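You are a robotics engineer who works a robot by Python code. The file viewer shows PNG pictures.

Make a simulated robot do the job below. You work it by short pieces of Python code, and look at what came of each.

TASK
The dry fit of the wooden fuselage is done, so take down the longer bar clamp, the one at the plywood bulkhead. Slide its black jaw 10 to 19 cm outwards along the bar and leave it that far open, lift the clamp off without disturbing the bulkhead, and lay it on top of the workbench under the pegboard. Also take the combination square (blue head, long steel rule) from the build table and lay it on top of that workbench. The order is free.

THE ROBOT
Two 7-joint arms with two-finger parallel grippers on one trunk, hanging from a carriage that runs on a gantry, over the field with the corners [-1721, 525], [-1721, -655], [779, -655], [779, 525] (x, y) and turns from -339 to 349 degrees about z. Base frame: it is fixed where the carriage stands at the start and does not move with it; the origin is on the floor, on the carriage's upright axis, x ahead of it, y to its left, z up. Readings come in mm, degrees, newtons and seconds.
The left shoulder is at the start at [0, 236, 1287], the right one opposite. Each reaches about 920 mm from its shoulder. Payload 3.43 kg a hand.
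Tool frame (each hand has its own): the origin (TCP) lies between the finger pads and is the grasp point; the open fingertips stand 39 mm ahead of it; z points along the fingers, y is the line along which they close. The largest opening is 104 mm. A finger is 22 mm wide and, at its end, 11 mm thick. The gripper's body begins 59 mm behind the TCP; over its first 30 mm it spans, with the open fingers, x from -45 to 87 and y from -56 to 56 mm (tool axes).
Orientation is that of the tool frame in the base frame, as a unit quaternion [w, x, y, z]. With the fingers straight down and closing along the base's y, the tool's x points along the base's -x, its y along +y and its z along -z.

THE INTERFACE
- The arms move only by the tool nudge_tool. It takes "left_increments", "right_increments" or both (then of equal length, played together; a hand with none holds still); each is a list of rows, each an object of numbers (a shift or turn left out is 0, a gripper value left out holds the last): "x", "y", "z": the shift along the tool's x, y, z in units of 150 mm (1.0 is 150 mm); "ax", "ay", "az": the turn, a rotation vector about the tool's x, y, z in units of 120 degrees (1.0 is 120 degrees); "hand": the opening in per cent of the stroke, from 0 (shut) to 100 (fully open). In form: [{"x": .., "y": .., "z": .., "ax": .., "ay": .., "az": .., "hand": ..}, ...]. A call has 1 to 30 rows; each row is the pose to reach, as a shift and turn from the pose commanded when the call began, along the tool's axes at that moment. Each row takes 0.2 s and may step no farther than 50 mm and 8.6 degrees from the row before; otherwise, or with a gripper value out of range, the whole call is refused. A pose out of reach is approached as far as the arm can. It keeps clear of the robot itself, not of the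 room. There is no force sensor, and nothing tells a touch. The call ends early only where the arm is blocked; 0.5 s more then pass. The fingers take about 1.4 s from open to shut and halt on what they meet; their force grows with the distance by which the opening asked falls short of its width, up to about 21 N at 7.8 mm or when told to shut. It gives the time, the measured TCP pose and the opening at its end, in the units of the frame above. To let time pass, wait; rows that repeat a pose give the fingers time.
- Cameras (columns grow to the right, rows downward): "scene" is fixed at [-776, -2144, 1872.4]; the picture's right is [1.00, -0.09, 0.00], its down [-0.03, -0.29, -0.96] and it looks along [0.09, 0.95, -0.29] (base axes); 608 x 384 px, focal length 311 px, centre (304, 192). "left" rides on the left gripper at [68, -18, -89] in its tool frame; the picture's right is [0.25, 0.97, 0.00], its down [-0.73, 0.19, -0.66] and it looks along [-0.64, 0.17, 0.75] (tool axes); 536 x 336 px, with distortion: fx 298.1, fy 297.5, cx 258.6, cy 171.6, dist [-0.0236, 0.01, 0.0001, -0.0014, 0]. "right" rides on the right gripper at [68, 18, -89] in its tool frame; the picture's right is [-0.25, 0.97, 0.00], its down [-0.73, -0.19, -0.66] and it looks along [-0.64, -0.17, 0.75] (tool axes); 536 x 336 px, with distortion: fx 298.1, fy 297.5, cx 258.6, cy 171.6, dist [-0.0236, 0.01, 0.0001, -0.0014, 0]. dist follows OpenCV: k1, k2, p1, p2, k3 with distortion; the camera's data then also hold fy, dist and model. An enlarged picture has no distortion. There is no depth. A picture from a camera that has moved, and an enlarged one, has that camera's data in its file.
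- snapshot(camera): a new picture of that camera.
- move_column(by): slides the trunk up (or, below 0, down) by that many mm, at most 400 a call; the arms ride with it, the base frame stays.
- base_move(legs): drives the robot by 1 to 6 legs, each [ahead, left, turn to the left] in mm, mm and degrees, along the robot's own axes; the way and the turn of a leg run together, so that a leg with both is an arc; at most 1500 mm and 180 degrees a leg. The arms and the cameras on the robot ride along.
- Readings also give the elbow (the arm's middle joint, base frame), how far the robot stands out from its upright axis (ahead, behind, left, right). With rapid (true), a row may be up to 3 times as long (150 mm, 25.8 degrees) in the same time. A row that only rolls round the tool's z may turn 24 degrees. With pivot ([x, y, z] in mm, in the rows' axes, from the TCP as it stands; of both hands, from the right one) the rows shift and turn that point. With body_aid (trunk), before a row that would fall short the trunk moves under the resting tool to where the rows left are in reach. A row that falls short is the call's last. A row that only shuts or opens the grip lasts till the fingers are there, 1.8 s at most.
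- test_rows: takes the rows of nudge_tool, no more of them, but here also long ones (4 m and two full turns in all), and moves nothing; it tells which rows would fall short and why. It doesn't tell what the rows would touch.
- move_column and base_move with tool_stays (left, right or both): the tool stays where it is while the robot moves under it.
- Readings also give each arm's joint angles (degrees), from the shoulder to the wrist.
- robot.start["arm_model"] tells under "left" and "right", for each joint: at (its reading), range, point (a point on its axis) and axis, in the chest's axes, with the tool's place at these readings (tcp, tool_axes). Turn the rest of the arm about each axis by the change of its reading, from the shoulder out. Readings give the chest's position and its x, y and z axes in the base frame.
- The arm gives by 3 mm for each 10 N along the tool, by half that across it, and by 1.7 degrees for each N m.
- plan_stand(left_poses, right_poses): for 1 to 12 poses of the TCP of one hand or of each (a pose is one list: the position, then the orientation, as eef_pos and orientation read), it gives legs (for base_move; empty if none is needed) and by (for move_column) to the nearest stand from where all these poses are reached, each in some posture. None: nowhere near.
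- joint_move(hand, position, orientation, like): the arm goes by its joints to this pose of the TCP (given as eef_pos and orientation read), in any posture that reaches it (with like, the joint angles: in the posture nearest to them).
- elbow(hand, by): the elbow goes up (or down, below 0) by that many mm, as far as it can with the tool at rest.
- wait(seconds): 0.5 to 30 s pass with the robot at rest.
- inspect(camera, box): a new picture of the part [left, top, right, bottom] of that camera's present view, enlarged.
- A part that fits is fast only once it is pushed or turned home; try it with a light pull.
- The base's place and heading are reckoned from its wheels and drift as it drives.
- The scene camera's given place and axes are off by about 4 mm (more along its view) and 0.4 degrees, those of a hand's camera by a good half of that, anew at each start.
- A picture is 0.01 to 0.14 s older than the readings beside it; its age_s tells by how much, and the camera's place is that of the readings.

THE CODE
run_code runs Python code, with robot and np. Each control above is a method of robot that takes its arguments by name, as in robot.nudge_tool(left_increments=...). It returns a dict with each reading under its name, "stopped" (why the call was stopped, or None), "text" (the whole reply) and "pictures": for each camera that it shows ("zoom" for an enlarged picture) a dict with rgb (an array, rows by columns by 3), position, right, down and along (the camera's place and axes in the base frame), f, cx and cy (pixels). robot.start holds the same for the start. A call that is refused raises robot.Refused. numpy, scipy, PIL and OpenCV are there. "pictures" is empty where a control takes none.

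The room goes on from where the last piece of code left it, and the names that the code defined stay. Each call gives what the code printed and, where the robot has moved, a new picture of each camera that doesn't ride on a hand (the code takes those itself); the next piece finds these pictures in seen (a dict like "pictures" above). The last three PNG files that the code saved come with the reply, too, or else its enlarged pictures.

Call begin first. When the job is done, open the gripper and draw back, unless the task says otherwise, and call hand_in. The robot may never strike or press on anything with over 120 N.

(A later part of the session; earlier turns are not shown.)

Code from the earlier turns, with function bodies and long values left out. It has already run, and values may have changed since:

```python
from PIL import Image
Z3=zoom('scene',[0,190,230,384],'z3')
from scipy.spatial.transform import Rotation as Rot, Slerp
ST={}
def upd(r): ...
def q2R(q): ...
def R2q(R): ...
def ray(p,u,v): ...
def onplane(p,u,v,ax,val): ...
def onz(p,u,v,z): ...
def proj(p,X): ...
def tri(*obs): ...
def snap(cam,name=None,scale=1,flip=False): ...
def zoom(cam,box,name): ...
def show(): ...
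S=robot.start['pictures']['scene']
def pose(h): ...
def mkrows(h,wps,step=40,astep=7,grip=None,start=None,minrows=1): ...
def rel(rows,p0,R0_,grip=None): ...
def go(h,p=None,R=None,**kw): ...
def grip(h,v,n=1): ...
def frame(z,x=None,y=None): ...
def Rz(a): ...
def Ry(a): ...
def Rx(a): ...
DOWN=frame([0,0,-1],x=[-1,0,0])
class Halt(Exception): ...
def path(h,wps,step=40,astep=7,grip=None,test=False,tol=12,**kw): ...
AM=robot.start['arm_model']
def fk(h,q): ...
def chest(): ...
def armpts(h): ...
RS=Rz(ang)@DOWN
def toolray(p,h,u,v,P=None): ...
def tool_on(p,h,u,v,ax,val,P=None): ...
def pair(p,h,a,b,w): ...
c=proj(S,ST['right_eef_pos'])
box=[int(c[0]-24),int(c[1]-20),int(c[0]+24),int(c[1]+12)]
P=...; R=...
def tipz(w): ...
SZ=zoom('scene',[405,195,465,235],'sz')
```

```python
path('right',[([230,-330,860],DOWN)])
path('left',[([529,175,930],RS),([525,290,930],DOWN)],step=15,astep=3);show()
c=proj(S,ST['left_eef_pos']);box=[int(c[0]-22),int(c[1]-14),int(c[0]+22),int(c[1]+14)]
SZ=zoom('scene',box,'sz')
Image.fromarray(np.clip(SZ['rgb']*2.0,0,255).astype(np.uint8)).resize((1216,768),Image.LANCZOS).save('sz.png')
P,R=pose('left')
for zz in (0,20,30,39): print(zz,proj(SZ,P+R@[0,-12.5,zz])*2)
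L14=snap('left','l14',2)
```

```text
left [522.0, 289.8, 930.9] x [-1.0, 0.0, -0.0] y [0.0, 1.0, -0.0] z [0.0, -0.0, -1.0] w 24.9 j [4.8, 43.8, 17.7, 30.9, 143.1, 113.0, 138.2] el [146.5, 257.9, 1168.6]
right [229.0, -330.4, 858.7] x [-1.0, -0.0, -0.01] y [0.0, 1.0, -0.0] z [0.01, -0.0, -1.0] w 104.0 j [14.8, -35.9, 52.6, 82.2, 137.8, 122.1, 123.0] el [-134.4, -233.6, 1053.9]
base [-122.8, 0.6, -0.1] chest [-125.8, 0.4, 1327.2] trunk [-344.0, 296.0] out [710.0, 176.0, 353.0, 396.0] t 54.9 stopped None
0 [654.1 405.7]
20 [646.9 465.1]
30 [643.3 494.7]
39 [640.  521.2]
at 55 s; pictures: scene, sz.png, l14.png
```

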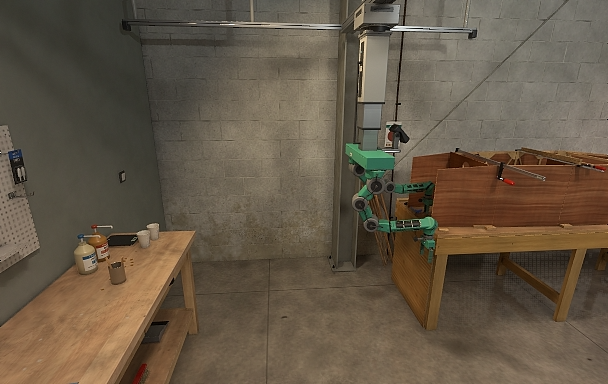

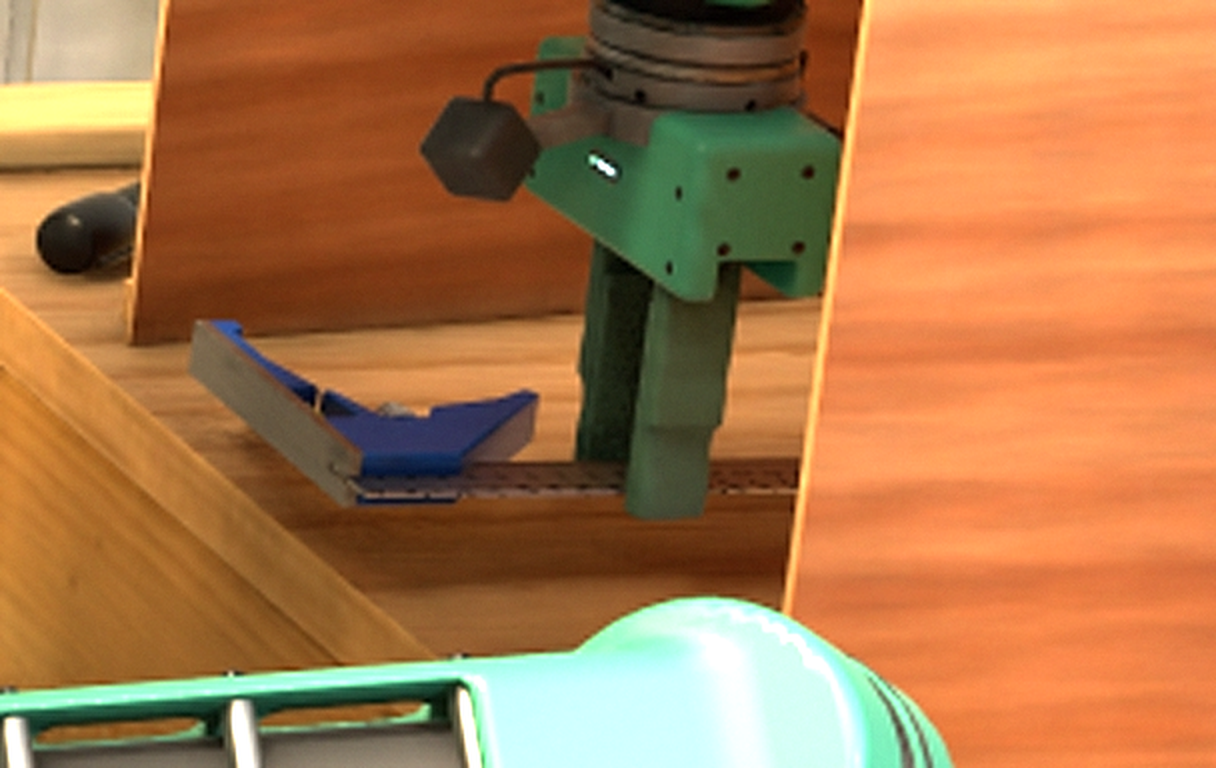

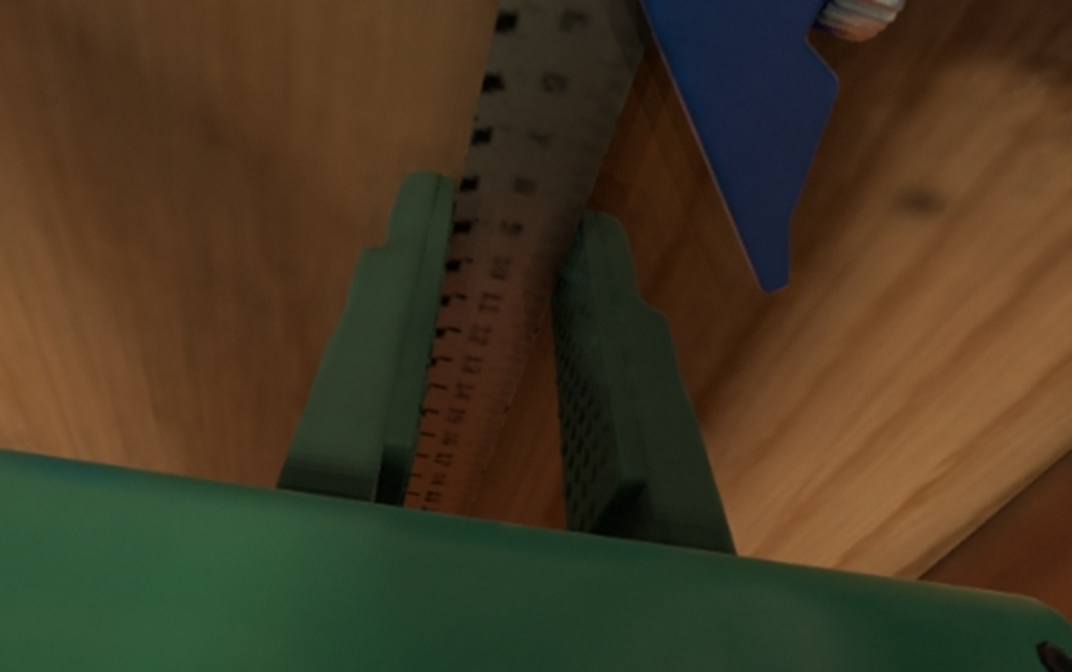

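```python
path('left',[([500,290,970],DOWN)],step=15)
path('right',[([230,-330,980],DOWN)])
upd(robot.base_move(legs=[[-500,0,0]]));show()
upd(robot.move_column(by=220));show()
L15=snap('left','l15',1)
```

```text
left [-3.1, 288.0, 970.1] x [-1.0, 0.0, -0.0] y [0.0, 1.0, -0.0] z [-0.0, -0.0, -1.0] w 24.9 j [4.9, 33.9, 28.8, 37.7, 136.2, 125.1, 131.2] el [-376.6, 256.8, 1153.2]
right [-274.7, -330.0, 981.9] x [-1.0, 0.0, 0.01] y [0.0, 1.0, -0.0] z [-0.01, 0.0, -1.0] w 104.0 j [14.6, -41.3, 71.4, 82.5, 119.5, 148.1, 105.0] el [-623.3, -236.0, 1085.2]
base [-631.7, 2.4, -0.2] chest [-629.3, 1.1, 1327.2] trunk [-341.0, 299.0] out [689.0, 188.0, 353.0, 396.0] t 60.5 stopped None
left [-3.1, 288.3, 1189.1] x [-1.0, 0.0, -0.0] y [0.0, 1.0, -0.0] z [-0.0, -0.0, -1.0] w 24.9 j [4.9, 33.8, 29.4, 37.3, 136.1, 125.2, 131.1] el [-377.8, 255.4, 1370.4]
right [-275.8, -329.8, 1201.6] x [-1.0, 0.0, 0.0] y [0.0, 1.0, -0.0] z [-0.0, 0.0, -1.0] w 104.0 j [14.7, -41.8, 72.3, 82.1, 119.6, 148.0, 105.0] el [-624.1, -238.4, 1304.8]
base [-632.1, 2.4, -0.2] chest [-630.3, 1.0, 1545.7] trunk [-561.0, 79.0] out [689.0, 189.0, 353.0, 396.0] t 63.6 stopped None
at 64 s; pictures: scene, l15.png
```

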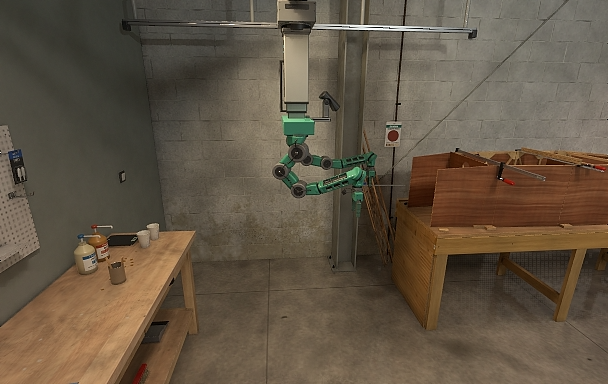

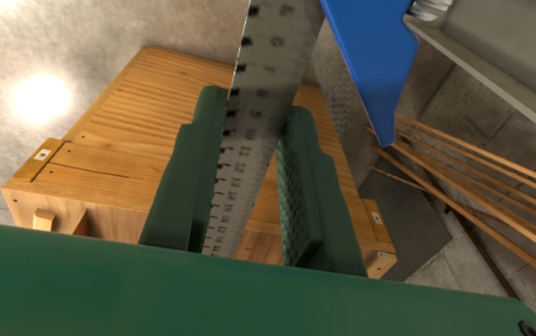

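```python
upd(robot.base_move(legs=[[0,0,-90],[600,0,0],[0,0,-90]]));show()
L16=snap('left','l16',2);R16=snap('right','r16',2)
```

```text
left [-1270.8, -884.2, 1188.9] x [1.0, -0.01, 0.0] y [-0.01, -1.0, -0.0] z [0.0, 0.0, -1.0] w 24.9 j [4.9, 33.7, 29.5, 37.4, 136.0, 125.4, 131.0] el [-891.8, -857.4, 1370.7]
right [-995.5, -267.1, 1201.0] x [1.0, -0.01, 0.0] y [-0.01, -1.0, -0.0] z [0.0, 0.0, -1.0] w 104.0 j [14.6, -41.8, 72.4, 82.0, 119.5, 148.2, 104.9] el [-646.8, -366.9, 1303.1]
base [-641.3, -600.6, 179.5] chest [-641.3, -599.8, 1545.2] trunk [-559.0, 81.0] out [689.0, 189.0, 353.0, 396.0] t 74.7 stopped None
at 75 s; pictures: scene, l16.png, r16.png
```

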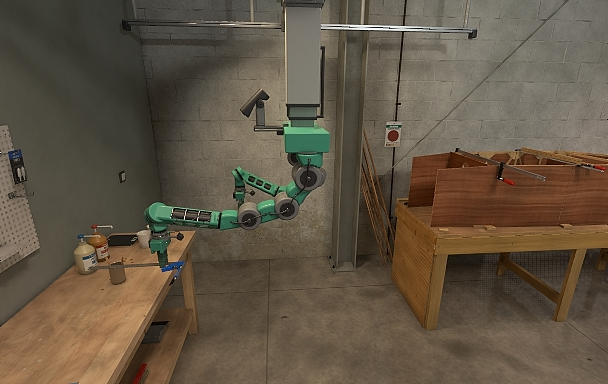

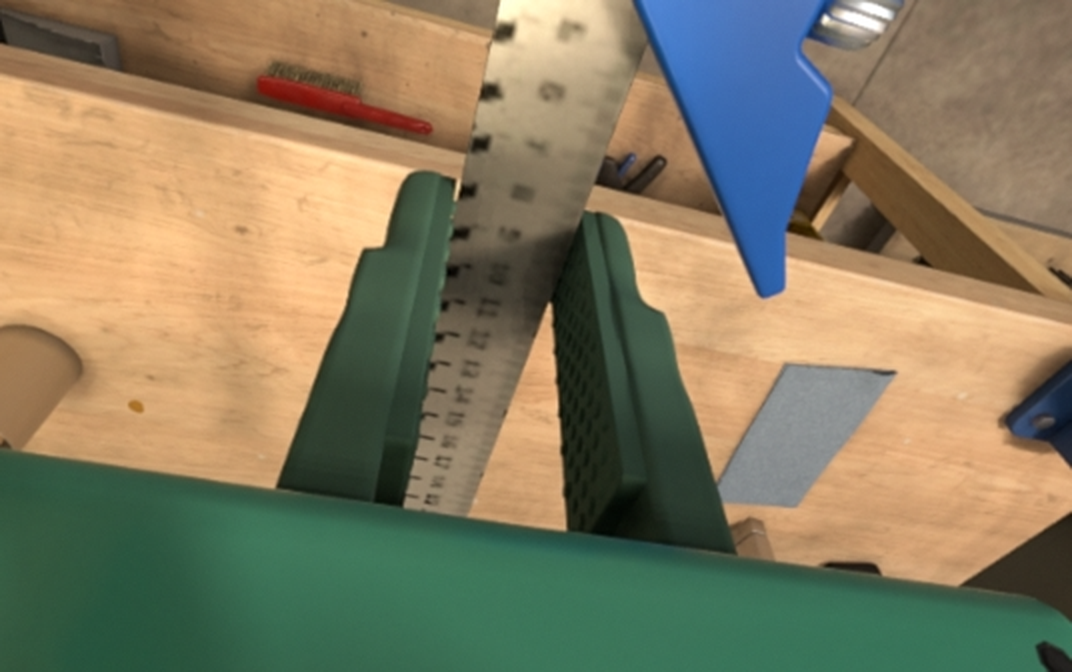

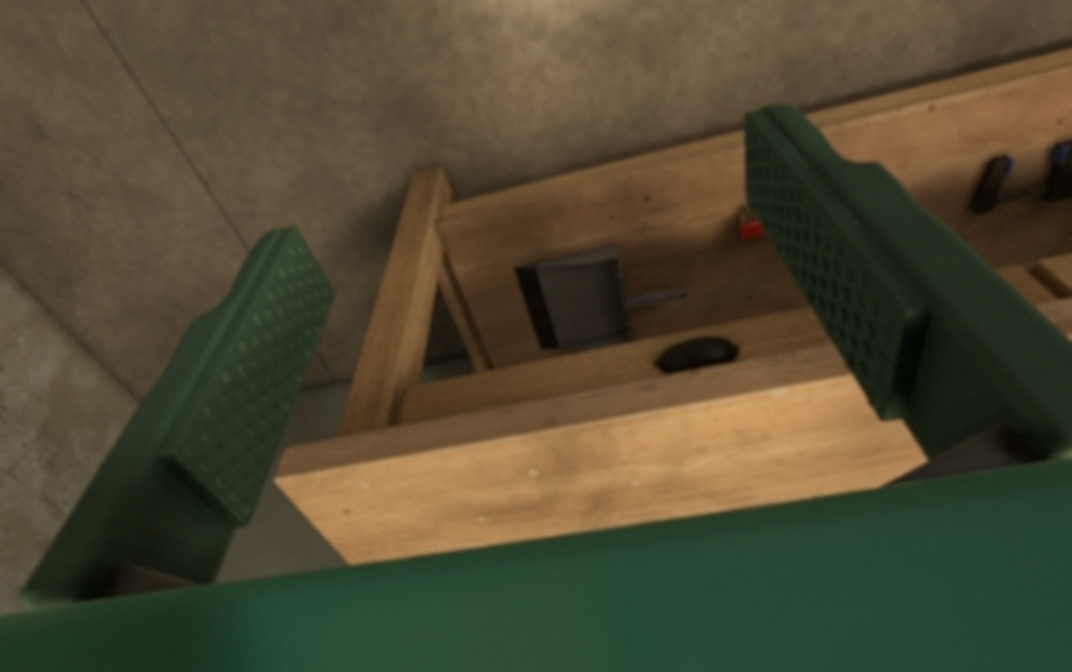

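```python
print('corner',tri((R16,276/2,479/2),(Z3,388,81)))
DW=Rz(180)@DOWN
path('right',[([-1200,-520,1400],Rz(200)@Ry(-12)@DOWN)]);show()
R17=snap('right','r17',2)
```

```text
corner (array([-1393.8,   122.3,   884.1]), [1.1, 1.1])
left [-1270.7, -883.7, 1188.7] x [1.0, -0.01, 0.0] y [-0.01, -1.0, -0.0] z [0.0, 0.0, -1.0] w 24.9 j [4.9, 34.7, 25.1, 40.3, 136.5, 124.6, 131.5] el [-893.1, -852.6, 1374.8]
right [-1199.5, -520.7, 1401.5] x [0.92, 0.34, -0.2] y [0.34, -0.94, 0.0] z [-0.19, -0.07, -0.98] w 104.0 j [-15.8, 15.4, 70.3, 39.3, 119.7, 149.5, 114.4] el [-839.7, -421.1, 1424.8]
base [-641.3, -600.5, 179.5] chest [-640.8, -600.7, 1556.4] trunk [-559.0, 81.0] out [689.0, 94.0, 353.0, 323.0] t 77.2 stopped None
at 77 s; pictures: scene, r17.png
```

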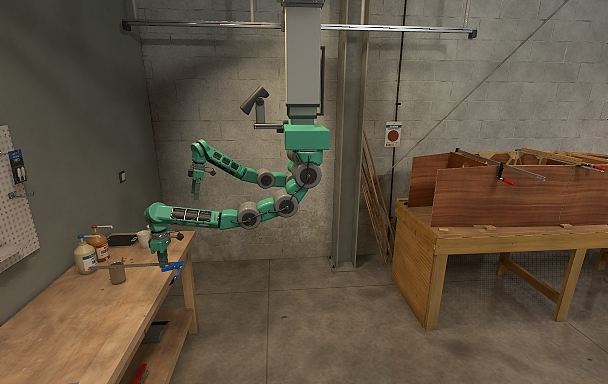

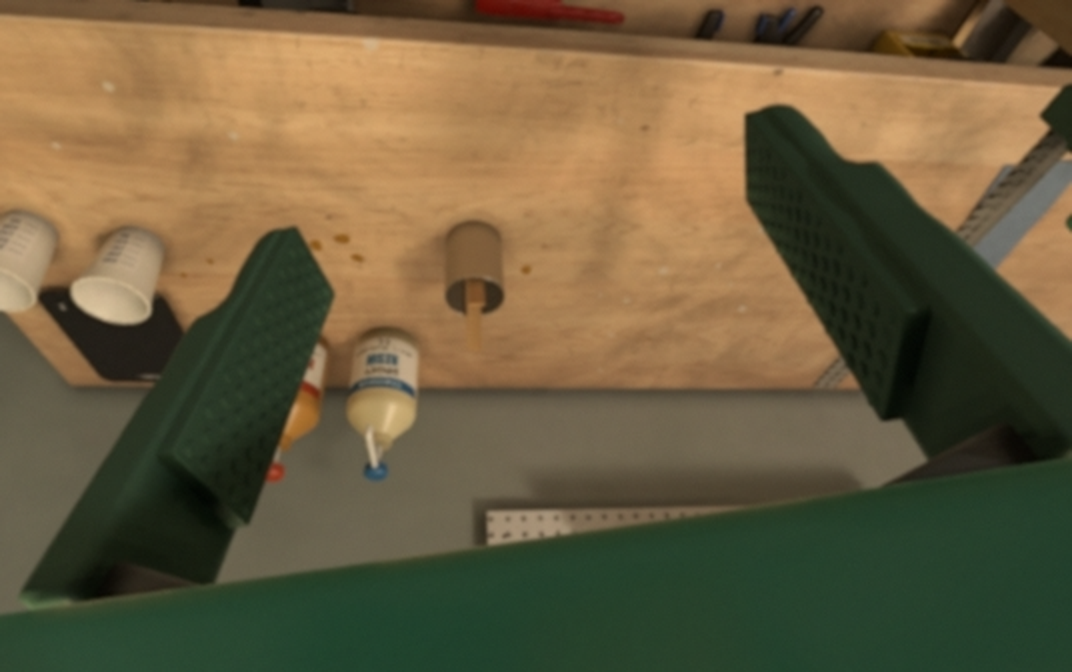

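```python
print('spot',tri((R17,645/2,128/2),(L16,241/2,231/2)))
print('drop',tri((R17,526/2,270/2),(L16,136/2,406/2),(Z3,202,197)))
print('white',tri((R17,370/2,44/2),(R16,780/2,393/2)))
print('peg corner',tri((R17,487/2,511/2),(Z3,79,113)))
BZ=884
for nm,(u,v) in dict(cupfront=(474,222),bottlefront=(387,328),edge1=(100,27),edge2=(900,76),back1=(100,387),back2=(800,391),cup1=(30,212),cup2=(138,228)).items(): print(nm,onz(R17,u/2,v/2,BZ))
for nm,(u,v) in dict(sp1=(785,365),sp2=(896,372),sp3=(797,506),sp4=(716,500),block=(750,520),vise=(1006,420),end=(965,582),blk=(850,565),edge=(1000,310)).items(): print(nm,onz(L16,u/2,v/2,BZ))
```

```text
spot (array([-1476.8,  -720.4,   880. ]), [0.3, 0.3])
drop (array([-1712. ,  -609.3,   879.9]), [1.8, 3.4, 4.9])
white (array([-1400.3,  -423.8,   884.1]), [1.8, 1.8])
peg corner (array([-1996.6,  -566.1,  1122.6]), [3.8, 3.8])
cupfront [-1622.1  -532.9   884. ]
bottlefront [-1842.2  -407.4   884. ]
edge1 [-1403.   -174.1   884. ]
edge2 [-1392.1  -980.2   884. ]
back1 [-2018.8    86.4   884. ]
back2 [-2006.1 -1172.2   884. ]
cup1 [-1633.9     3.    884. ]
cup2 [-1653.5  -113.4   884. ]
sp1 [-1497.2 -1192.8   884. ]
sp2 [-1479.7 -1297.5   884. ]
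sp3 [-1693.8 -1325.8   884. ]
sp4 [-1705.5 -1228.7   884. ]
block [-1733.2 -1287.    884. ]
vise [-1509.7 -1448.8   884. ]
end [-1800.2 -1651.1   884. ]
blk [-1797.5 -1468.1   884. ]
edge [-1395.1 -1336.4   884. ]
at 77 s; pictures: none, as the robot has not moved
```

```python
path('right',[([-1200,-450,1480],Rz(190)@Ry(-30)@DOWN)])
RB=Rz(90)@DOWN
path('left',[([-1260,-960,1189],RB)],step=15,astep=5)
upd(robot.base_move(legs=[[500,45,0]]));show()
upd(robot.move_column(by=-210));show()
L18=snap('left','l18',2)
```

```text
left [-1757.7, -996.6, 1190.3] x [-0.0, -1.0, -0.0] y [-1.0, -0.0, 0.0] z [-0.0, 0.0, -1.0] w 24.9 j [12.0, 32.0, 33.8, 32.4, 138.4, 121.5, 37.1] el [-1387.6, -926.4, 1386.9]
right [-1696.7, -485.8, 1479.0] x [0.85, 0.15, -0.5] y [0.17, -0.99, -0.0] z [-0.49, -0.08, -0.86] w 104.0 j [-8.9, 7.3, 71.4, 61.1, 125.8, 141.5, 123.9] el [-1320.2, -428.6, 1399.9]
base [-1143.0, -638.9, 179.3] chest [-1139.3, -639.7, 1557.6] trunk [-570.0, 70.0] out [676.0, 94.0, 461.0, 317.0] t 85.6 stopped None
left [-1757.4, -997.0, 979.9] x [0.0, -1.0, -0.0] y [-1.0, 0.0, 0.0] z [0.0, 0.0, -1.0] w 24.9 j [12.0, 32.1, 33.2, 32.8, 138.5, 121.4, 37.1] el [-1385.8, -925.1, 1180.0]
right [-1696.4, -487.9, 1270.0] x [0.85, 0.15, -0.5] y [0.17, -0.99, -0.0] z [-0.49, -0.08, -0.86] w 104.0 j [-9.0, 7.4, 70.7, 61.7, 125.8, 141.4, 123.9] el [-1321.4, -430.4, 1192.1]
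base [-1143.5, -638.9, 179.3] chest [-1140.3, -638.6, 1348.7] trunk [-360.0, 280.0] out [676.0, 94.0, 461.0, 317.0] t 88.7 stopped None
at 89 s; pictures: scene, l18.png
```

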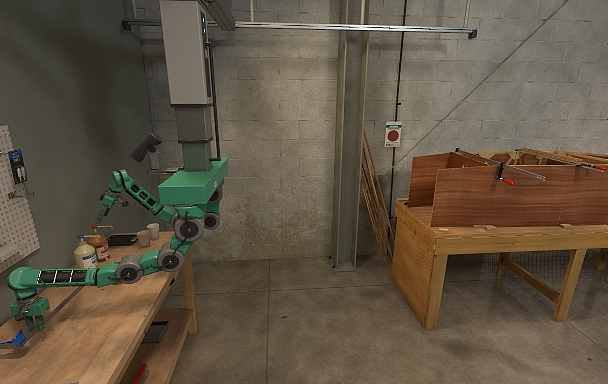

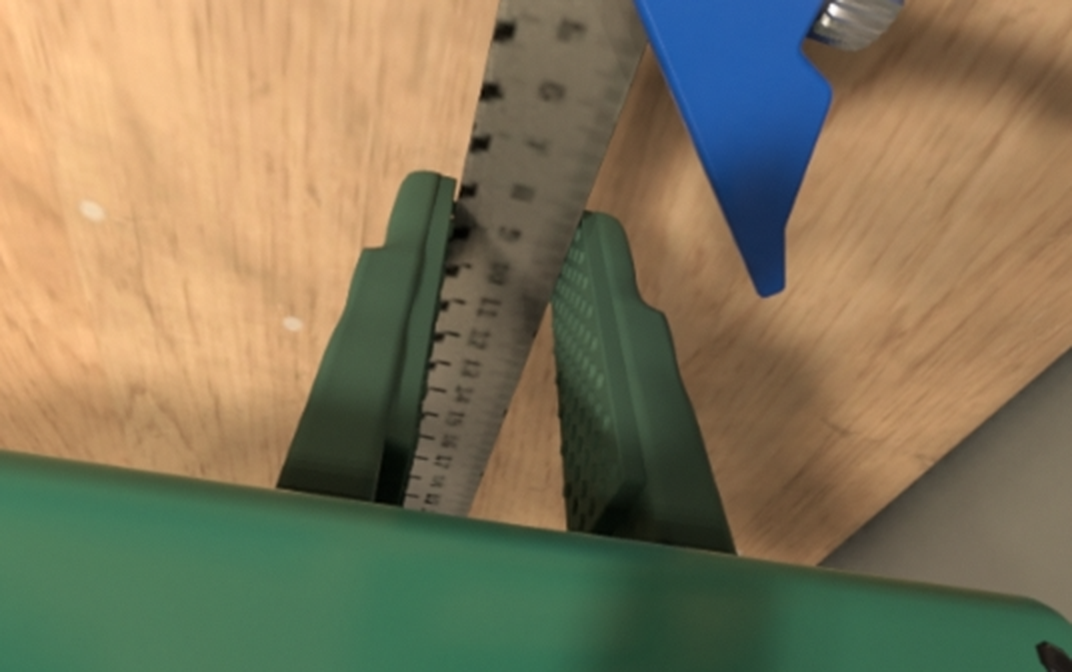

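```python
go('left',[-1757,-997,930],RB,step=12);print(ST['left_eef_pos'])
for i in range(6):
    z0=ST['left_eef_pos'][2]
    upd(robot.nudge_tool(left_increments=[{'z':3/150}]*2));print(ST['left_eef_pos'])
    if z0-ST['left_eef_pos'][2]<1.2: break
L19=snap('left','l19',2)
```

```text
[-1757.1, -996.3, 928.9]
[-1757.8, -995.6, 926.5]
[-1756.2, -995.9, 923.8]
[-1756.2, -996.2, 921.2]
[-1757.8, -996.1, 918.4]
[-1756.6, -996.3, 914.6]
[-1758.0, -997.5, 911.5]
at 94 s; pictures: scene, l19.png
```

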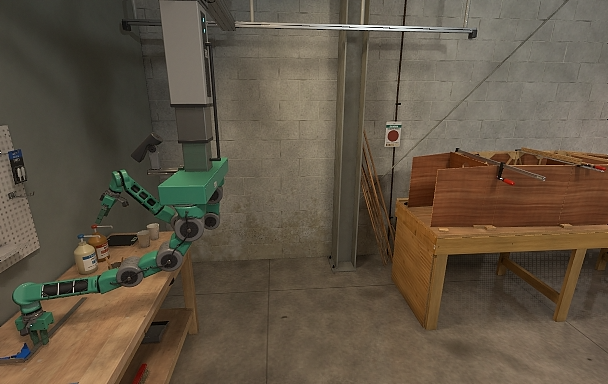

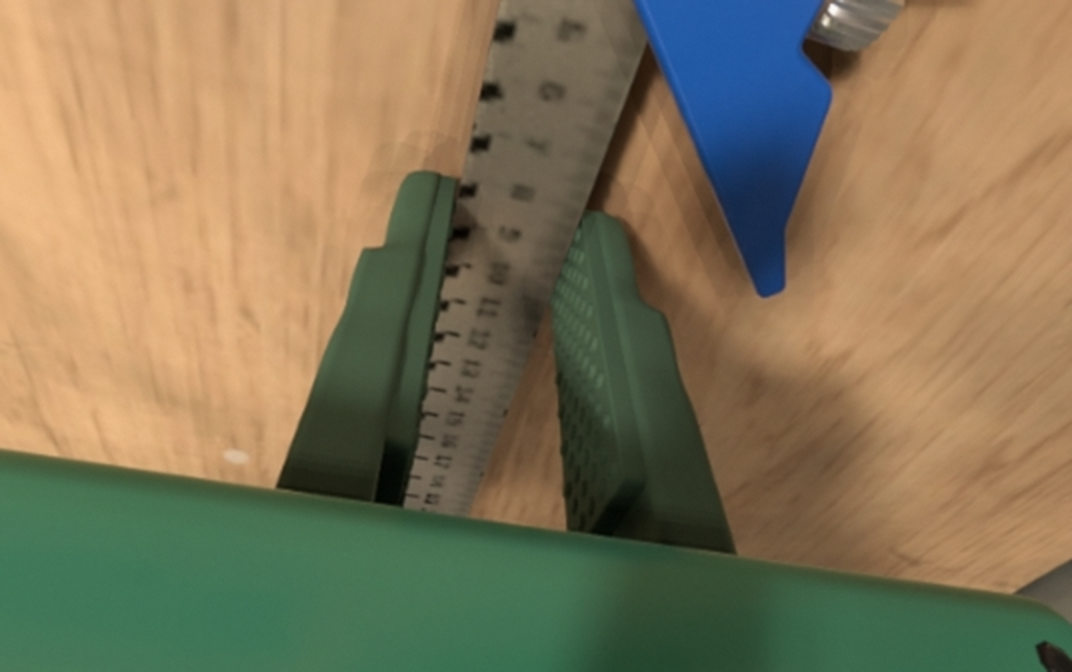

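```python
print(tri((L18,292/2,324/2),(L19,236/2,457/2)))
for i in range(6):
    z0=ST['left_eef_pos'][2]
    upd(robot.nudge_tool(left_increments=[{'z':2.5/150}]*2));print(ST['left_eef_pos'])
    if z0-ST['left_eef_pos'][2]<1.0: break
L20=snap('left','l20',2)
```

```text
(array([-1690.6,  -893.5,   880.4]), [0.6, 0.6])
[-1757.1, -997.1, 909.7]
[-1758.2, -995.7, 907.3]
[-1758.3, -995.5, 907.2]
at 96 s; pictures: scene, l20.png
```

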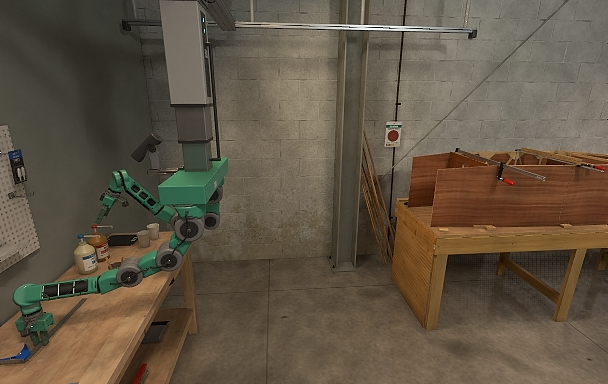

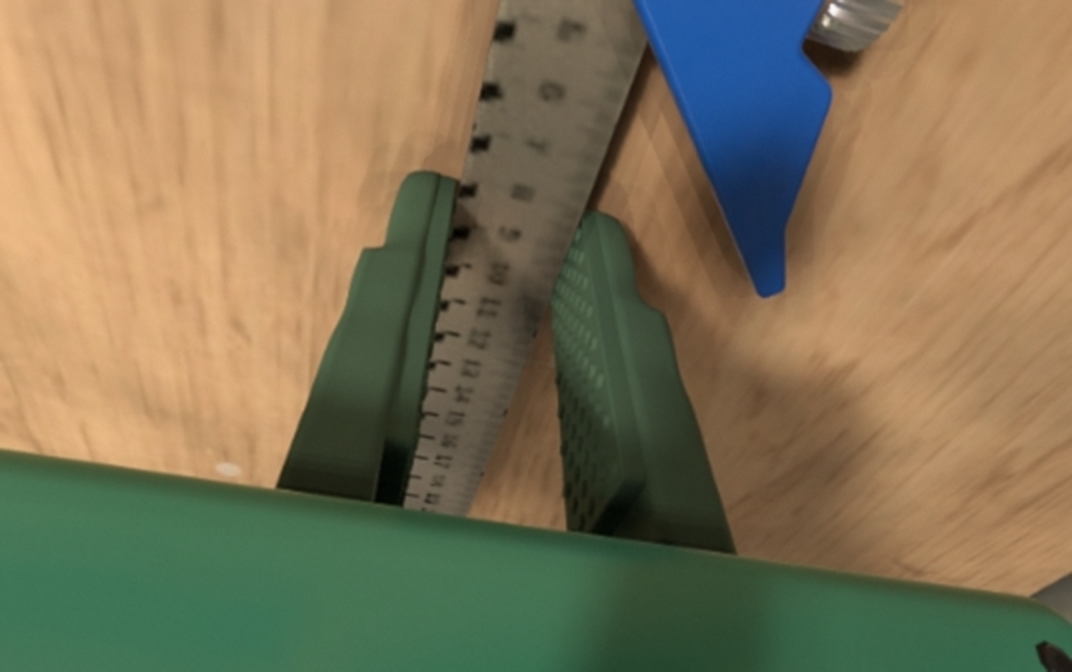

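```python
upd(robot.nudge_tool(left_increments=[{'z':-2.5/150}]))
upd(robot.nudge_tool(left_increments=[{'hand':30},{'hand':34,'z':-2/150},{'hand':38,'z':-3/150},{'hand':38,'z':-3/150},{'hand':38,'z':-3/150}]));print(ST['left_width'],ST['left_eef_pos'])
go('left',[-1757,-997,1000],RB,step=20)
go('left',[-1680,-1030,1120],Rz(100)@DOWN,grip=100);show()
L21=snap('left','l21',2)
```

```text
39.7 [-1757.5, -997.0, 908.9]
left [-1681.5, -1029.0, 1119.8] x [0.17, -0.99, 0.01] y [-0.99, -0.17, 0.0] z [0.0, -0.01, -1.0] w 104.1 j [16.6, 12.7, 67.5, 35.0, 114.1, 154.4, 18.3] el [-1335.7, -929.8, 1208.1]
right [-1696.2, -487.7, 1269.9] x [0.85, 0.15, -0.5] y [0.17, -0.99, -0.0] z [-0.5, -0.08, -0.86] w 104.0 j [-8.9, 7.2, 68.3, 64.3, 125.8, 141.4, 123.9] el [-1320.0, -429.5, 1193.1]
base [-1143.5, -638.9, 179.3] chest [-1139.2, -639.6, 1357.1] trunk [-360.0, 280.0] out [602.0, 94.0, 487.0, 317.0] t 101.4 stopped None
at 101 s; pictures: scene, l21.png
```

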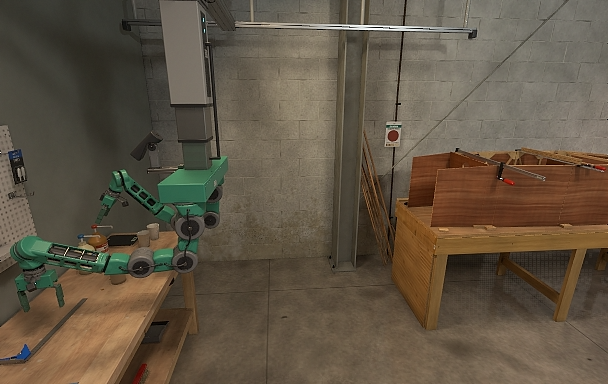

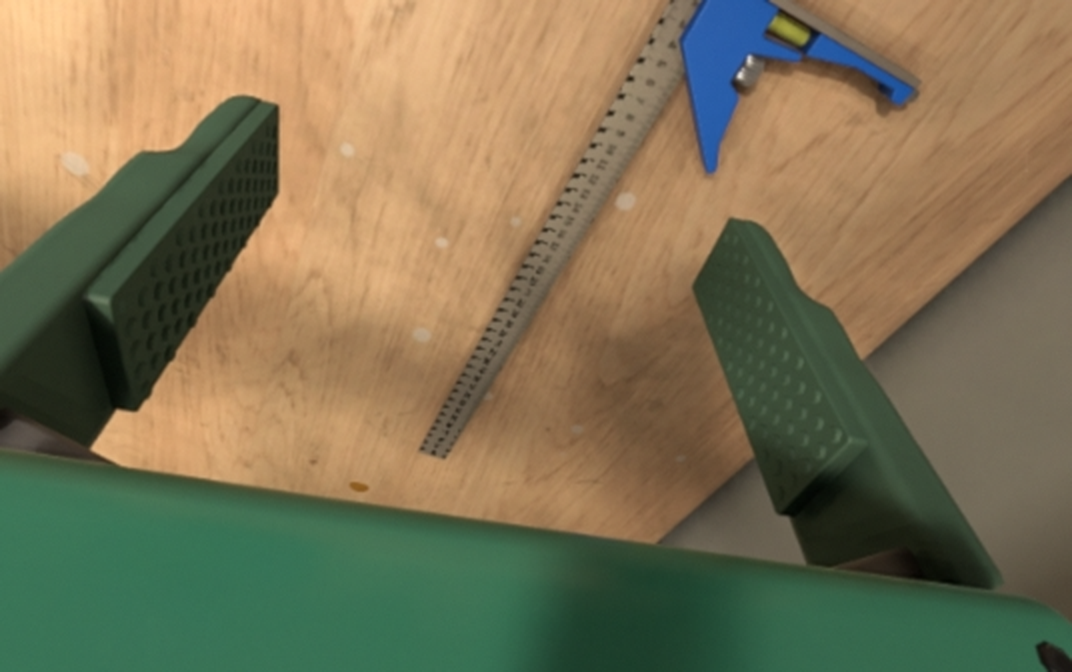

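```python
upd(robot.move_column(by=220))
upd(robot.base_move(legs=[[-500,0,0],[0,0,90],[-700,0,0],[0,0,90]]));show()
```

```text
left [-97.9, 439.0, 1339.0] x [-0.18, 0.98, 0.0] y [0.98, 0.18, -0.0] z [-0.0, 0.0, -1.0] w 104.1 j [16.7, 12.8, 68.2, 34.2, 114.1, 154.4, 18.2] el [-440.2, 337.8, 1426.9]
right [-76.5, -100.8, 1489.2] x [-0.85, -0.15, -0.5] y [-0.18, 0.98, -0.0] z [0.49, 0.09, -0.87] w 104.0 j [-9.0, 6.9, 69.7, 63.0, 126.1, 141.0, 124.2] el [-454.5, -161.5, 1409.8]
base [-635.9, 45.9, -0.3] chest [-634.7, 46.5, 1574.3] trunk [-587.0, 53.0] out [601.0, 94.0, 488.0, 317.0] t 118.7 stopped None
at 119 s; pictures: scene
```

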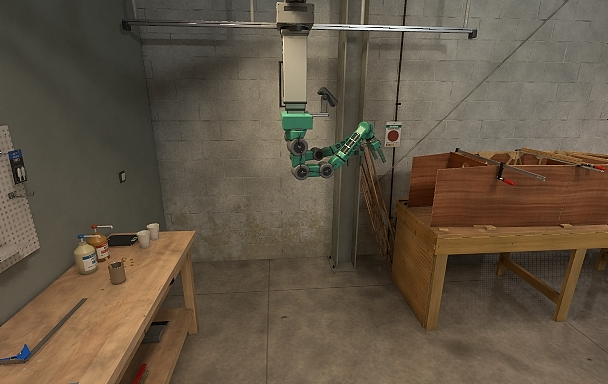

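```python
from scipy.optimize import least_squares
def ik(h,p,R,q0,w=0.02,margin=2):
    rg=np.array(AM[h]['range']);lo=rg[:,0]+margin;hi=rg[:,1]-margin
    q0=np.clip(np.array(q0,float),lo+.01,hi-.01)
    def f(q):
        t,RR,_,_=fk(h,q)
        return np.r_[t-p,np.degrees(Rot.from_matrix(R.T@RR).as_rotvec())*3,(q-q0)*w]
    s=least_squares(f,q0,bounds=(lo,hi),max_nfev=60)
    return s.x,np.linalg.norm(s.fun[:6])
TL=Rz(-90)@DOWN; TR=Rz(90)@DOWN
for h,T,y in (('left',TL,310),('right',TR,-310),('right',TR,-130)):
  for dz in (-155,-300):
    q=ST[h+'_joint angles'];print(h,y,dz)
    for a in range(0,91,15):
        q,e=ik(h,np.array([630,y,dz]),Ry(-a)@T,q)
        print('  ',a,q,round(e,1),fk(h,q)[2][3])
```

```text
left 310 -155
   0 [  6.7  46.5  47.1  20.9 115.9 152.8  19.1] 0.0 [274.5 268.2 -63.3]
   15 [  7.3  30.4  49.9  44.1 127.1 141.2  28.7] 0.0 [ 245.4  267.6 -129.8]
   30 [  8.1  18.5  48.5  62.8 140.5 124.5  40.1] 0.0 [ 212.8  266.1 -181.8]
   45 [  8.8   8.5  45.5  77.4 153.1 105.   50.3] 0.0 [ 174.9  263.  -224.5]
   60 [  9.4  20.    4.1 110.4 162.   89.3  56.8] 0.4 [ 153.2  261.3 -284.4]
   75 [  6.4  20.9 -12.9 122.4 162.   67.4  69.5] 19.1 [ 116.8  249.1 -305.9]
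   90 [  4.5  14.1 -13.2 120.6 162.   37.3  87.6] 28.0 [  79.   242.2 -318. ]
left 310 -300
   0 [  6.7  35.4  39.4  28.9 132.7 130.4  36. ] 0.0 [ 257.8  266.2 -138.1]
   15 [  7.3  19.2  43.7  48.1 141.9 118.4  43.1] 0.0 [ 212.5  263.3 -192.9]
   30 [  8.1   7.1  43.5  63.5 152.5 101.7  51. ] 0.0 [ 167.3  259.6 -233.9]
   45 [  8.8   4.4  27.2  84.4 162.   84.7  57.2] 0.1 [ 127.5  255.6 -279.4]
   60 [  6.5  16.7 -12.5 111.3 162.   67.4  68. ] 17.1 [  95.1  246.8 -313.4]
   75 [  4.6  10.2 -13.2 110.9 162.   39.3  85.3] 27.4 [  57.9  240.6 -322.5]
   90 [  5.6  12.9 -24.  108.9 162.    7.1 104.4] 23.5 [  41.8  240.  -323.5]
right -310 -155
   0 [  6.7  47.3  55.4   7.9 123.6 143.3  26.9] 0.0 [ 266.5 -267.3  -37.6]
   15 [  7.4  27.   64.   29.1 133.  133.   34.4] 0.0 [ 232.4 -265.9 -103.9]
   30 [  8.1  11.9  65.4  48.2 144.4 117.8  43.8] 0.0 [ 197.4 -263.9 -157.2]
   45 [  8.8   0.1  63.1  64.  155.8  99.3  52.4] 0.0 [ 159.4 -260.6 -201.2]
   60 [  9.4  19.3   5.3 109.7 162.   89.2  56.8] 0.5 [ 152.8 -261.2 -283.9]
   75 [  6.4  20.9 -12.8 122.3 162.   67.4  69.5] 19.1 [ 116.6 -249.1 -305.8]
   90 [  4.5  14.1 -13.2 120.6 162.   37.3  87.6] 28.0 [  78.9 -242.2 -317.9]
right -310 -300
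   0 [  6.7  34.8  43.9  23.5 134.4 127.8  37.7] 0.0 [ 256.3 -266.1 -127.9]
   15 [  7.4  17.4  49.5  42.7 143.1 116.2  44.3] 0.0 [ 209.9 -263.  -183.4]
   30 [  8.1   4.5  49.8  58.3 153.4  99.8  51.8] 0.0 [ 164.3 -259.2 -225. ]
   45 [  8.8   4.4  27.1  84.4 162.   84.7  57.1] 0.1 [ 127.4 -255.7 -279.4]
   60 [  6.5  16.7 -12.5 111.3 162.   67.4  68. ] 17.1 [  95.  -246.8 -313.3]
   75 [  4.6  10.2 -13.1 110.8 162.   39.2  85.3] 27.4 [  57.8 -240.6 -322.4]
   90 [  5.6  13.  -24.  108.9 162.    7.1 104.4] 23.5 [  41.8 -240.  -323.4]
right -130 -155
   0 [ -9.5  48.7  51.8  10.5 122.9 144.2  42.4] 0.0 [ 269.8 -190.6  -40.4]
   15 [-10.4  28.9  60.5  31.  127.7 133.8  49.8] 0.0 [ 236.1 -192.4 -105.9]
   30 [-11.4  14.2  62.   49.5 134.2 118.5  59.2] 0.0 [ 201.6 -195.1 -158.9]
   45 [-12.5   2.6  59.9  65.  140.3 100.2  69.1] 0.0 [ 164.2 -199.6 -202.9]
   60 [-13.4  -6.2  55.4  76.6 144.9  79.2  79.3] 0.0 [ 125.9 -205.9 -238. ]
   75 [-14.  -11.9  49.4  83.9 146.7  56.4  91.1] 0.0 [  92.  -212.9 -263.6]
   90 [-14.3 -13.1  41.1  87.3 140.7  33.5 108.9] 0.0 [  70.2 -218.  -282.6]
right -130 -300
   0 [ -9.5  36.7  40.7  24.7 134.3 127.9  53.9] 0.0 [ 259.  -192.4 -128.2]
   15 [-10.4  19.4  46.7  43.5 138.4 116.5  60.9] 0.0 [ 213.1 -196.7 -183.8]
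   30 [-11.4   6.7  47.2  58.9 143.3 100.3  69.7] 0.0 [ 168.1 -201.9 -225.6]
   45 [-12.5  -3.   44.8  70.6 147.5  80.8  79.3] 0.0 [ 124.3 -208.4 -257. ]
   60 [-13.4  -9.5  40.3  78.1 149.1  59.1  90.7] 0.0 [  85.8 -215.5 -279.1]
   75 [-14.  -12.1  33.7  81.6 144.   36.5 107.5] 0.0 [  58.9 -221.2 -294.5]
   90 [-14.3  -5.4  15.8  87.3 113.1  18.7 146.5] 0.1 [  49.  -223.4 -313.2]
at 119 s; pictures: none, as the robot has not moved
```

```python
upd(robot.move_column(by=40))
c,C=chest();print(c)
path('left',[(c+[620,200,-200],TL),(c+[630,200,-110],TL)])
path('right',[(c+[630,-170,-110],Rz(45)@Ry(-12)@DOWN),(c+[630,-170,-110],TR)]);show()
```

```text
[-634.    46.6 1612.5]
left [-5.6, 249.0, 1505.5] x [0.0, 1.0, -0.0] y [1.0, 0.0, 0.0] z [0.0, -0.0, -1.0] w 104.1 j [-2.8, 51.3, 52.2, 13.1, 111.3, 158.1, 24.3] el [-357.2, 267.6, 1584.2]
right [-4.5, -123.9, 1503.7] x [0.01, -1.0, -0.0] y [-1.0, -0.01, -0.0] z [0.0, 0.0, -1.0] w 104.0 j [-6.2, 54.2, 51.5, 8.9, 115.8, 152.9, 31.4] el [-359.7, -160.0, 1593.7]
base [-636.0, 45.9, -0.3] chest [-635.4, 47.5, 1611.0] trunk [-633.0, 7.0] out [697.0, 94.0, 310.0, 314.0] t 125.3 stopped None
at 125 s; pictures: scene
```

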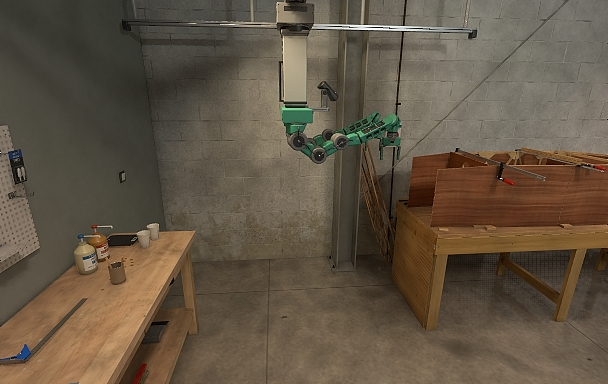

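```python
upd(robot.base_move(legs=[[830,28,0.3]]));show()
LA=snap('left','la',2);RA=snap('right','ra',2)
```

```text
left [830.9, 262.2, 1504.8] x [0.01, 1.0, -0.0] y [1.0, -0.01, 0.0] z [0.0, -0.0, -1.0] w 104.1 j [-2.8, 51.4, 52.1, 13.1, 111.4, 158.1, 24.3] el [476.5, 286.6, 1582.2]
right [827.6, -108.9, 1504.9] x [-0.01, -1.0, -0.0] y [-1.0, 0.01, 0.0] z [-0.0, 0.0, -1.0] w 104.0 j [-6.2, 54.2, 51.5, 9.0, 115.9, 152.8, 31.6] el [469.3, -144.6, 1595.8]
base [199.9, 66.3, -0.7] chest [199.8, 66.7, 1610.7] trunk [-624.0, 16.0] out [697.0, 94.0, 310.0, 314.0] t 129.8 stopped None
at 130 s; pictures: scene, la.png, ra.png
```

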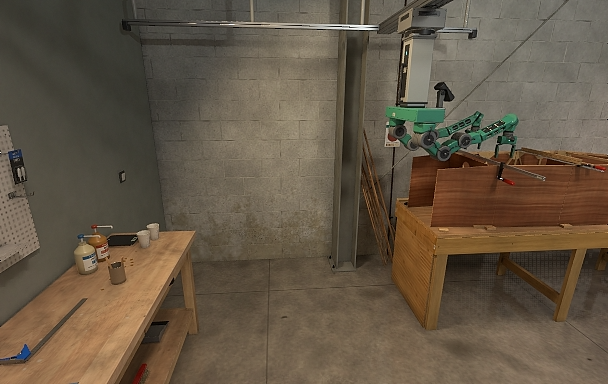

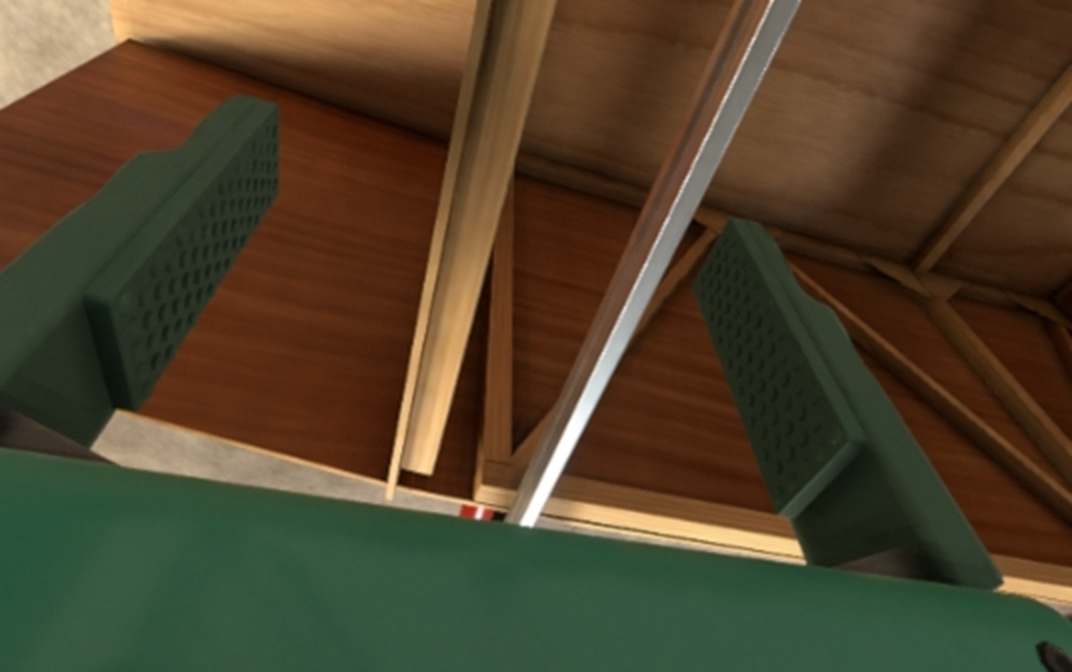

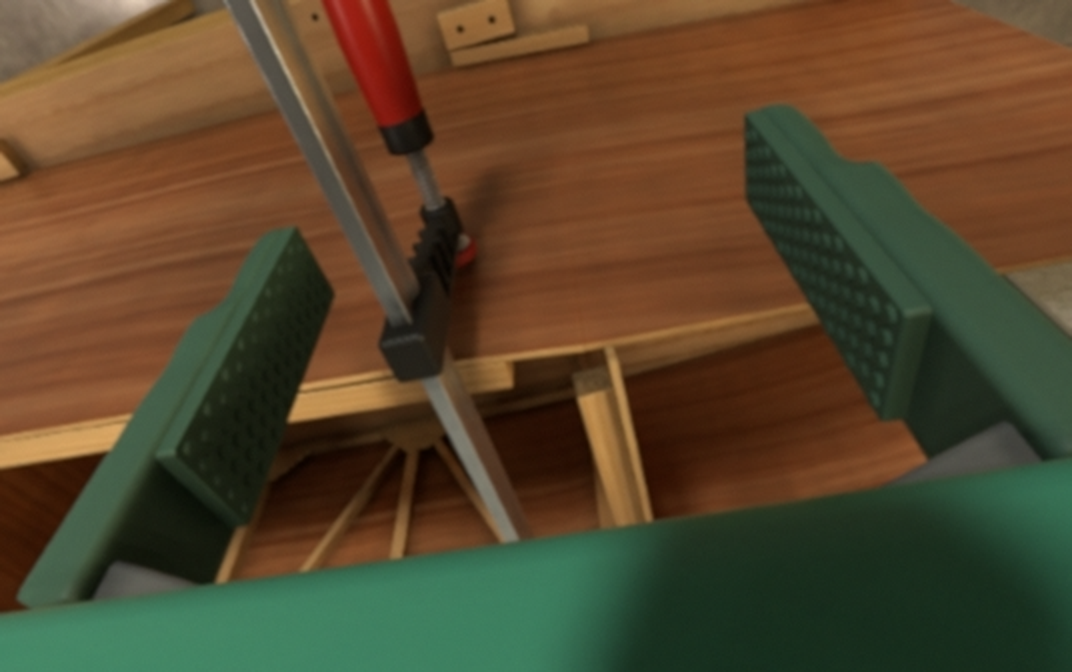

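```python
RAz=zoom('right',[150,90,330,203],'raz')
upd(robot.base_move(legs=[[72,0,0.6]]));show()
LB=snap('left','lb',2);RB_=snap('right','rb',2)
RBz=zoom('right',[210,80,390,193],'rbz')
```

```text
left [899.9, 266.9, 1504.2] x [-0.0, 1.0, -0.0] y [1.0, 0.0, 0.0] z [0.0, -0.0, -1.0] w 104.1 j [-2.8, 51.4, 52.1, 13.1, 111.4, 158.1, 24.3] el [541.8, 287.3, 1584.2]
right [901.4, -103.2, 1505.3] x [0.0, -1.0, -0.0] y [-1.0, -0.0, -0.0] z [0.0, 0.0, -1.0] w 104.0 j [-6.2, 54.2, 51.6, 9.0, 115.9, 152.8, 31.6] el [549.6, -140.3, 1596.8]
base [267.0, 61.3, -0.1] chest [271.7, 65.1, 1610.0] trunk [-624.0, 16.0] out [697.0, 94.0, 310.0, 314.0] t 131.0 stopped None
at 131 s; pictures: scene, lb.png, rb.png, rbz.png
```

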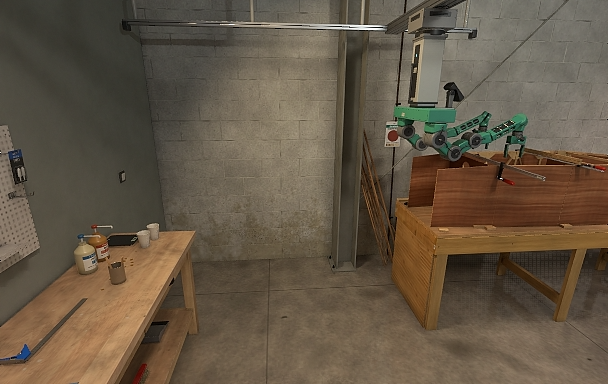

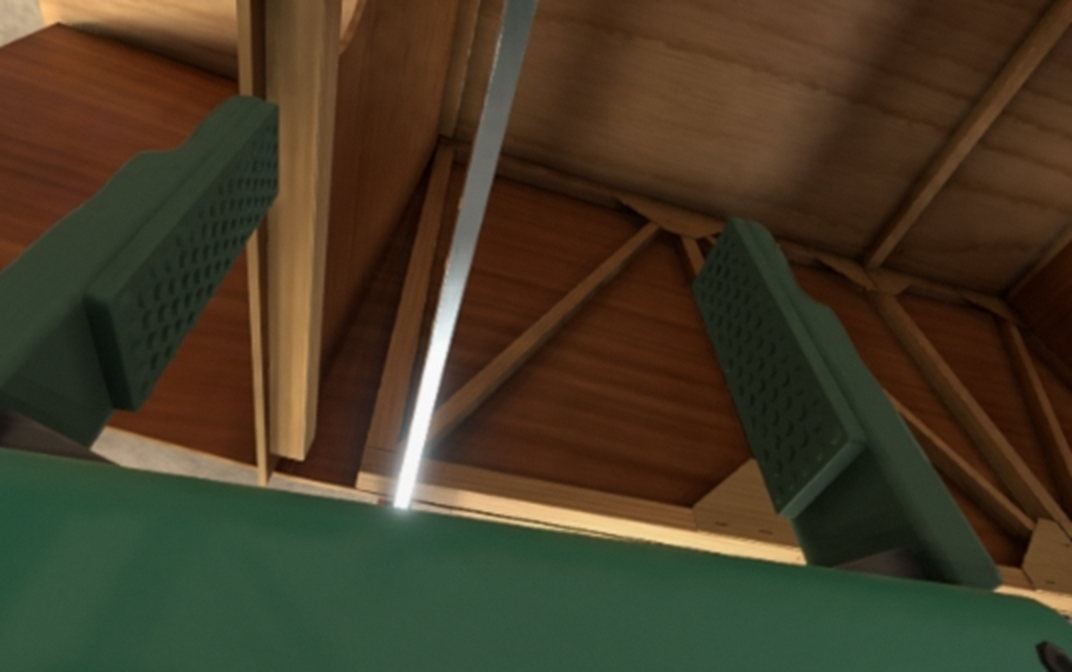

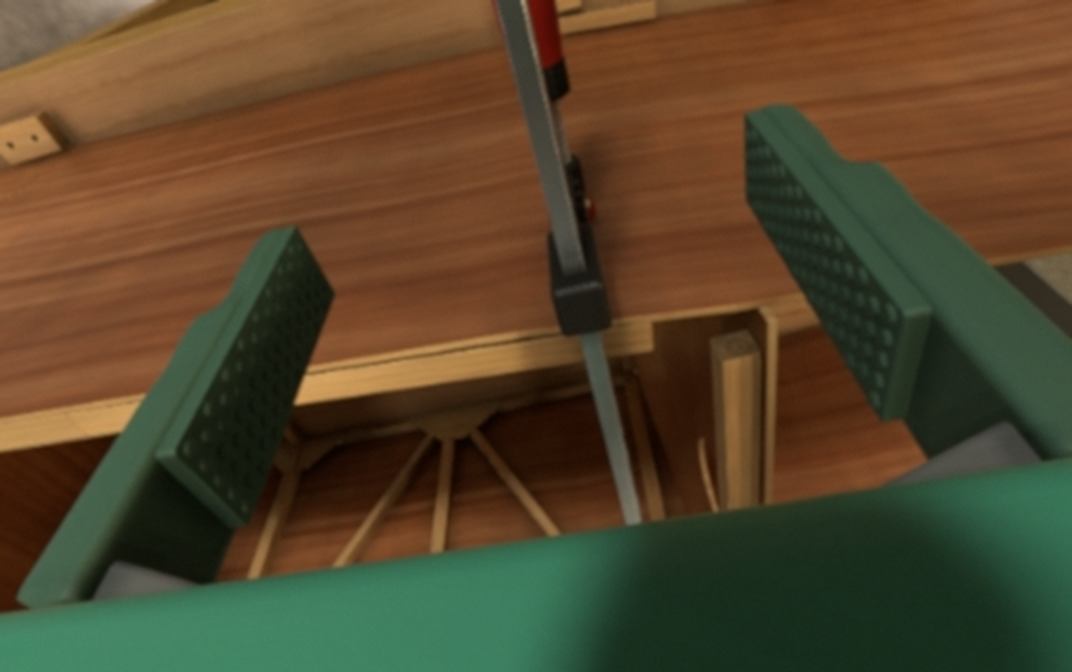

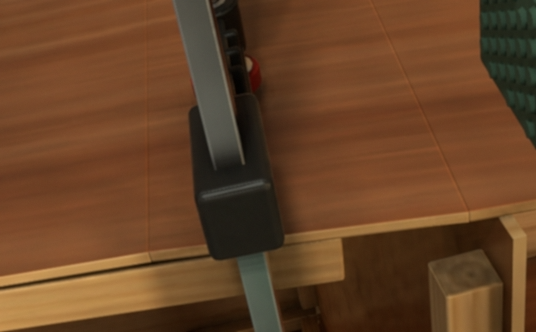

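```python
def plane(p,a,b,s=2):
    o,d1=ray(p,a[0]/s,a[1]/s);o,d2=ray(p,b[0]/s,b[1]/s);n=np.cross(d1,d2);n/=np.linalg.norm(n);return n,n@o
def line_at_y(pls,y):
    A=np.array([[n[0],n[2]] for n,d in pls]);b=np.array([d-n[1]*y for n,d in pls]);x=np.linalg.lstsq(A,b,rcond=None)[0];return np.array([x[0],y,x[1]])
pl=[plane(LA,(787,0),(528,523)),plane(LB,(521,0),(402,505))]
for y in (100,200,300): print('L bar top',line_at_y(pl,y))
pl=[plane(RA,(237,0),(399,322)),plane(RB_,(511,0),(572,268))]
for y in (-150,-50): print('R bar top',line_at_y(pl,y))
print('jaw c1',tri((RA,380/2,343/2),(RB_,553/2,291/2)),tri((RA,421/2,336/2),(RB_,602/2,283/2)),tri((RA,400/2,381/2),(RB_,564/2,336/2)),tri((RA,440/2,374/2),(RB_,610/2,328/2)))
print('cleat',tri((LA,433/2,474/2),(LB,304/2,460/2)),tri((RA,577/2,393/2),(RB_,720/2,358/2)))
print('bulk',tri((LA,390/2,499/2),(LB,263/2,486/2)),tri((RA,611/2,348/2),(RB_,768/2,310/2)))
print('longeron end',tri((LA,475/2,500/2),(LB,356/2,487/2)),tri((RA,514/2,387/2),(RB_,651/2,351/2)))
for u,v in [(506,0),(538,0),(396,505),(408,505)]: print(onz(LB,u/2,v/2,1404))
```

```text
L bar top [ 892.3  100.  1408.6]
L bar top [ 892.   200.  1411.7]
L bar top [ 891.7  300.  1414.8]
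R bar top [ 894. -150. 1406.]
R bar top [ 894.7  -50.  1405.9]
jaw c1 (array([ 903.3,  -38.1, 1412.6]), [0.0, 0.0]) (array([ 884.8,  -39.5, 1415.6]), [0.1, 0.1]) (array([ 903.7,  -15.9, 1413. ]), [0.3, 0.3]) (array([ 885.2,  -16.8, 1414.5]), [0.3, 0.3])
cleat (array([ 835.5,   49. , 1387.5]), [0.1, 0.1]) (array([ 836.3,   43.5, 1381.5]), [0.3, 0.3])
bulk (array([ 814.4,   24.5, 1391.7]), [0.2, 0.2]) (array([ 814.6,   17. , 1382.7]), [0.8, 0.8])
longeron end (array([ 864.9,   22. , 1382.1]), [0.2, 0.2]) (array([ 868. ,   37.3, 1374.7]), [0.1, 0.1])
[ 888.3  298.9 1404. ]
[ 896.9  301.2 1404. ]
[ 889.4   43.6 1404. ]
[ 895.8   45.3 1404. ]
at 131 s; pictures: none, as the robot has not moved
```

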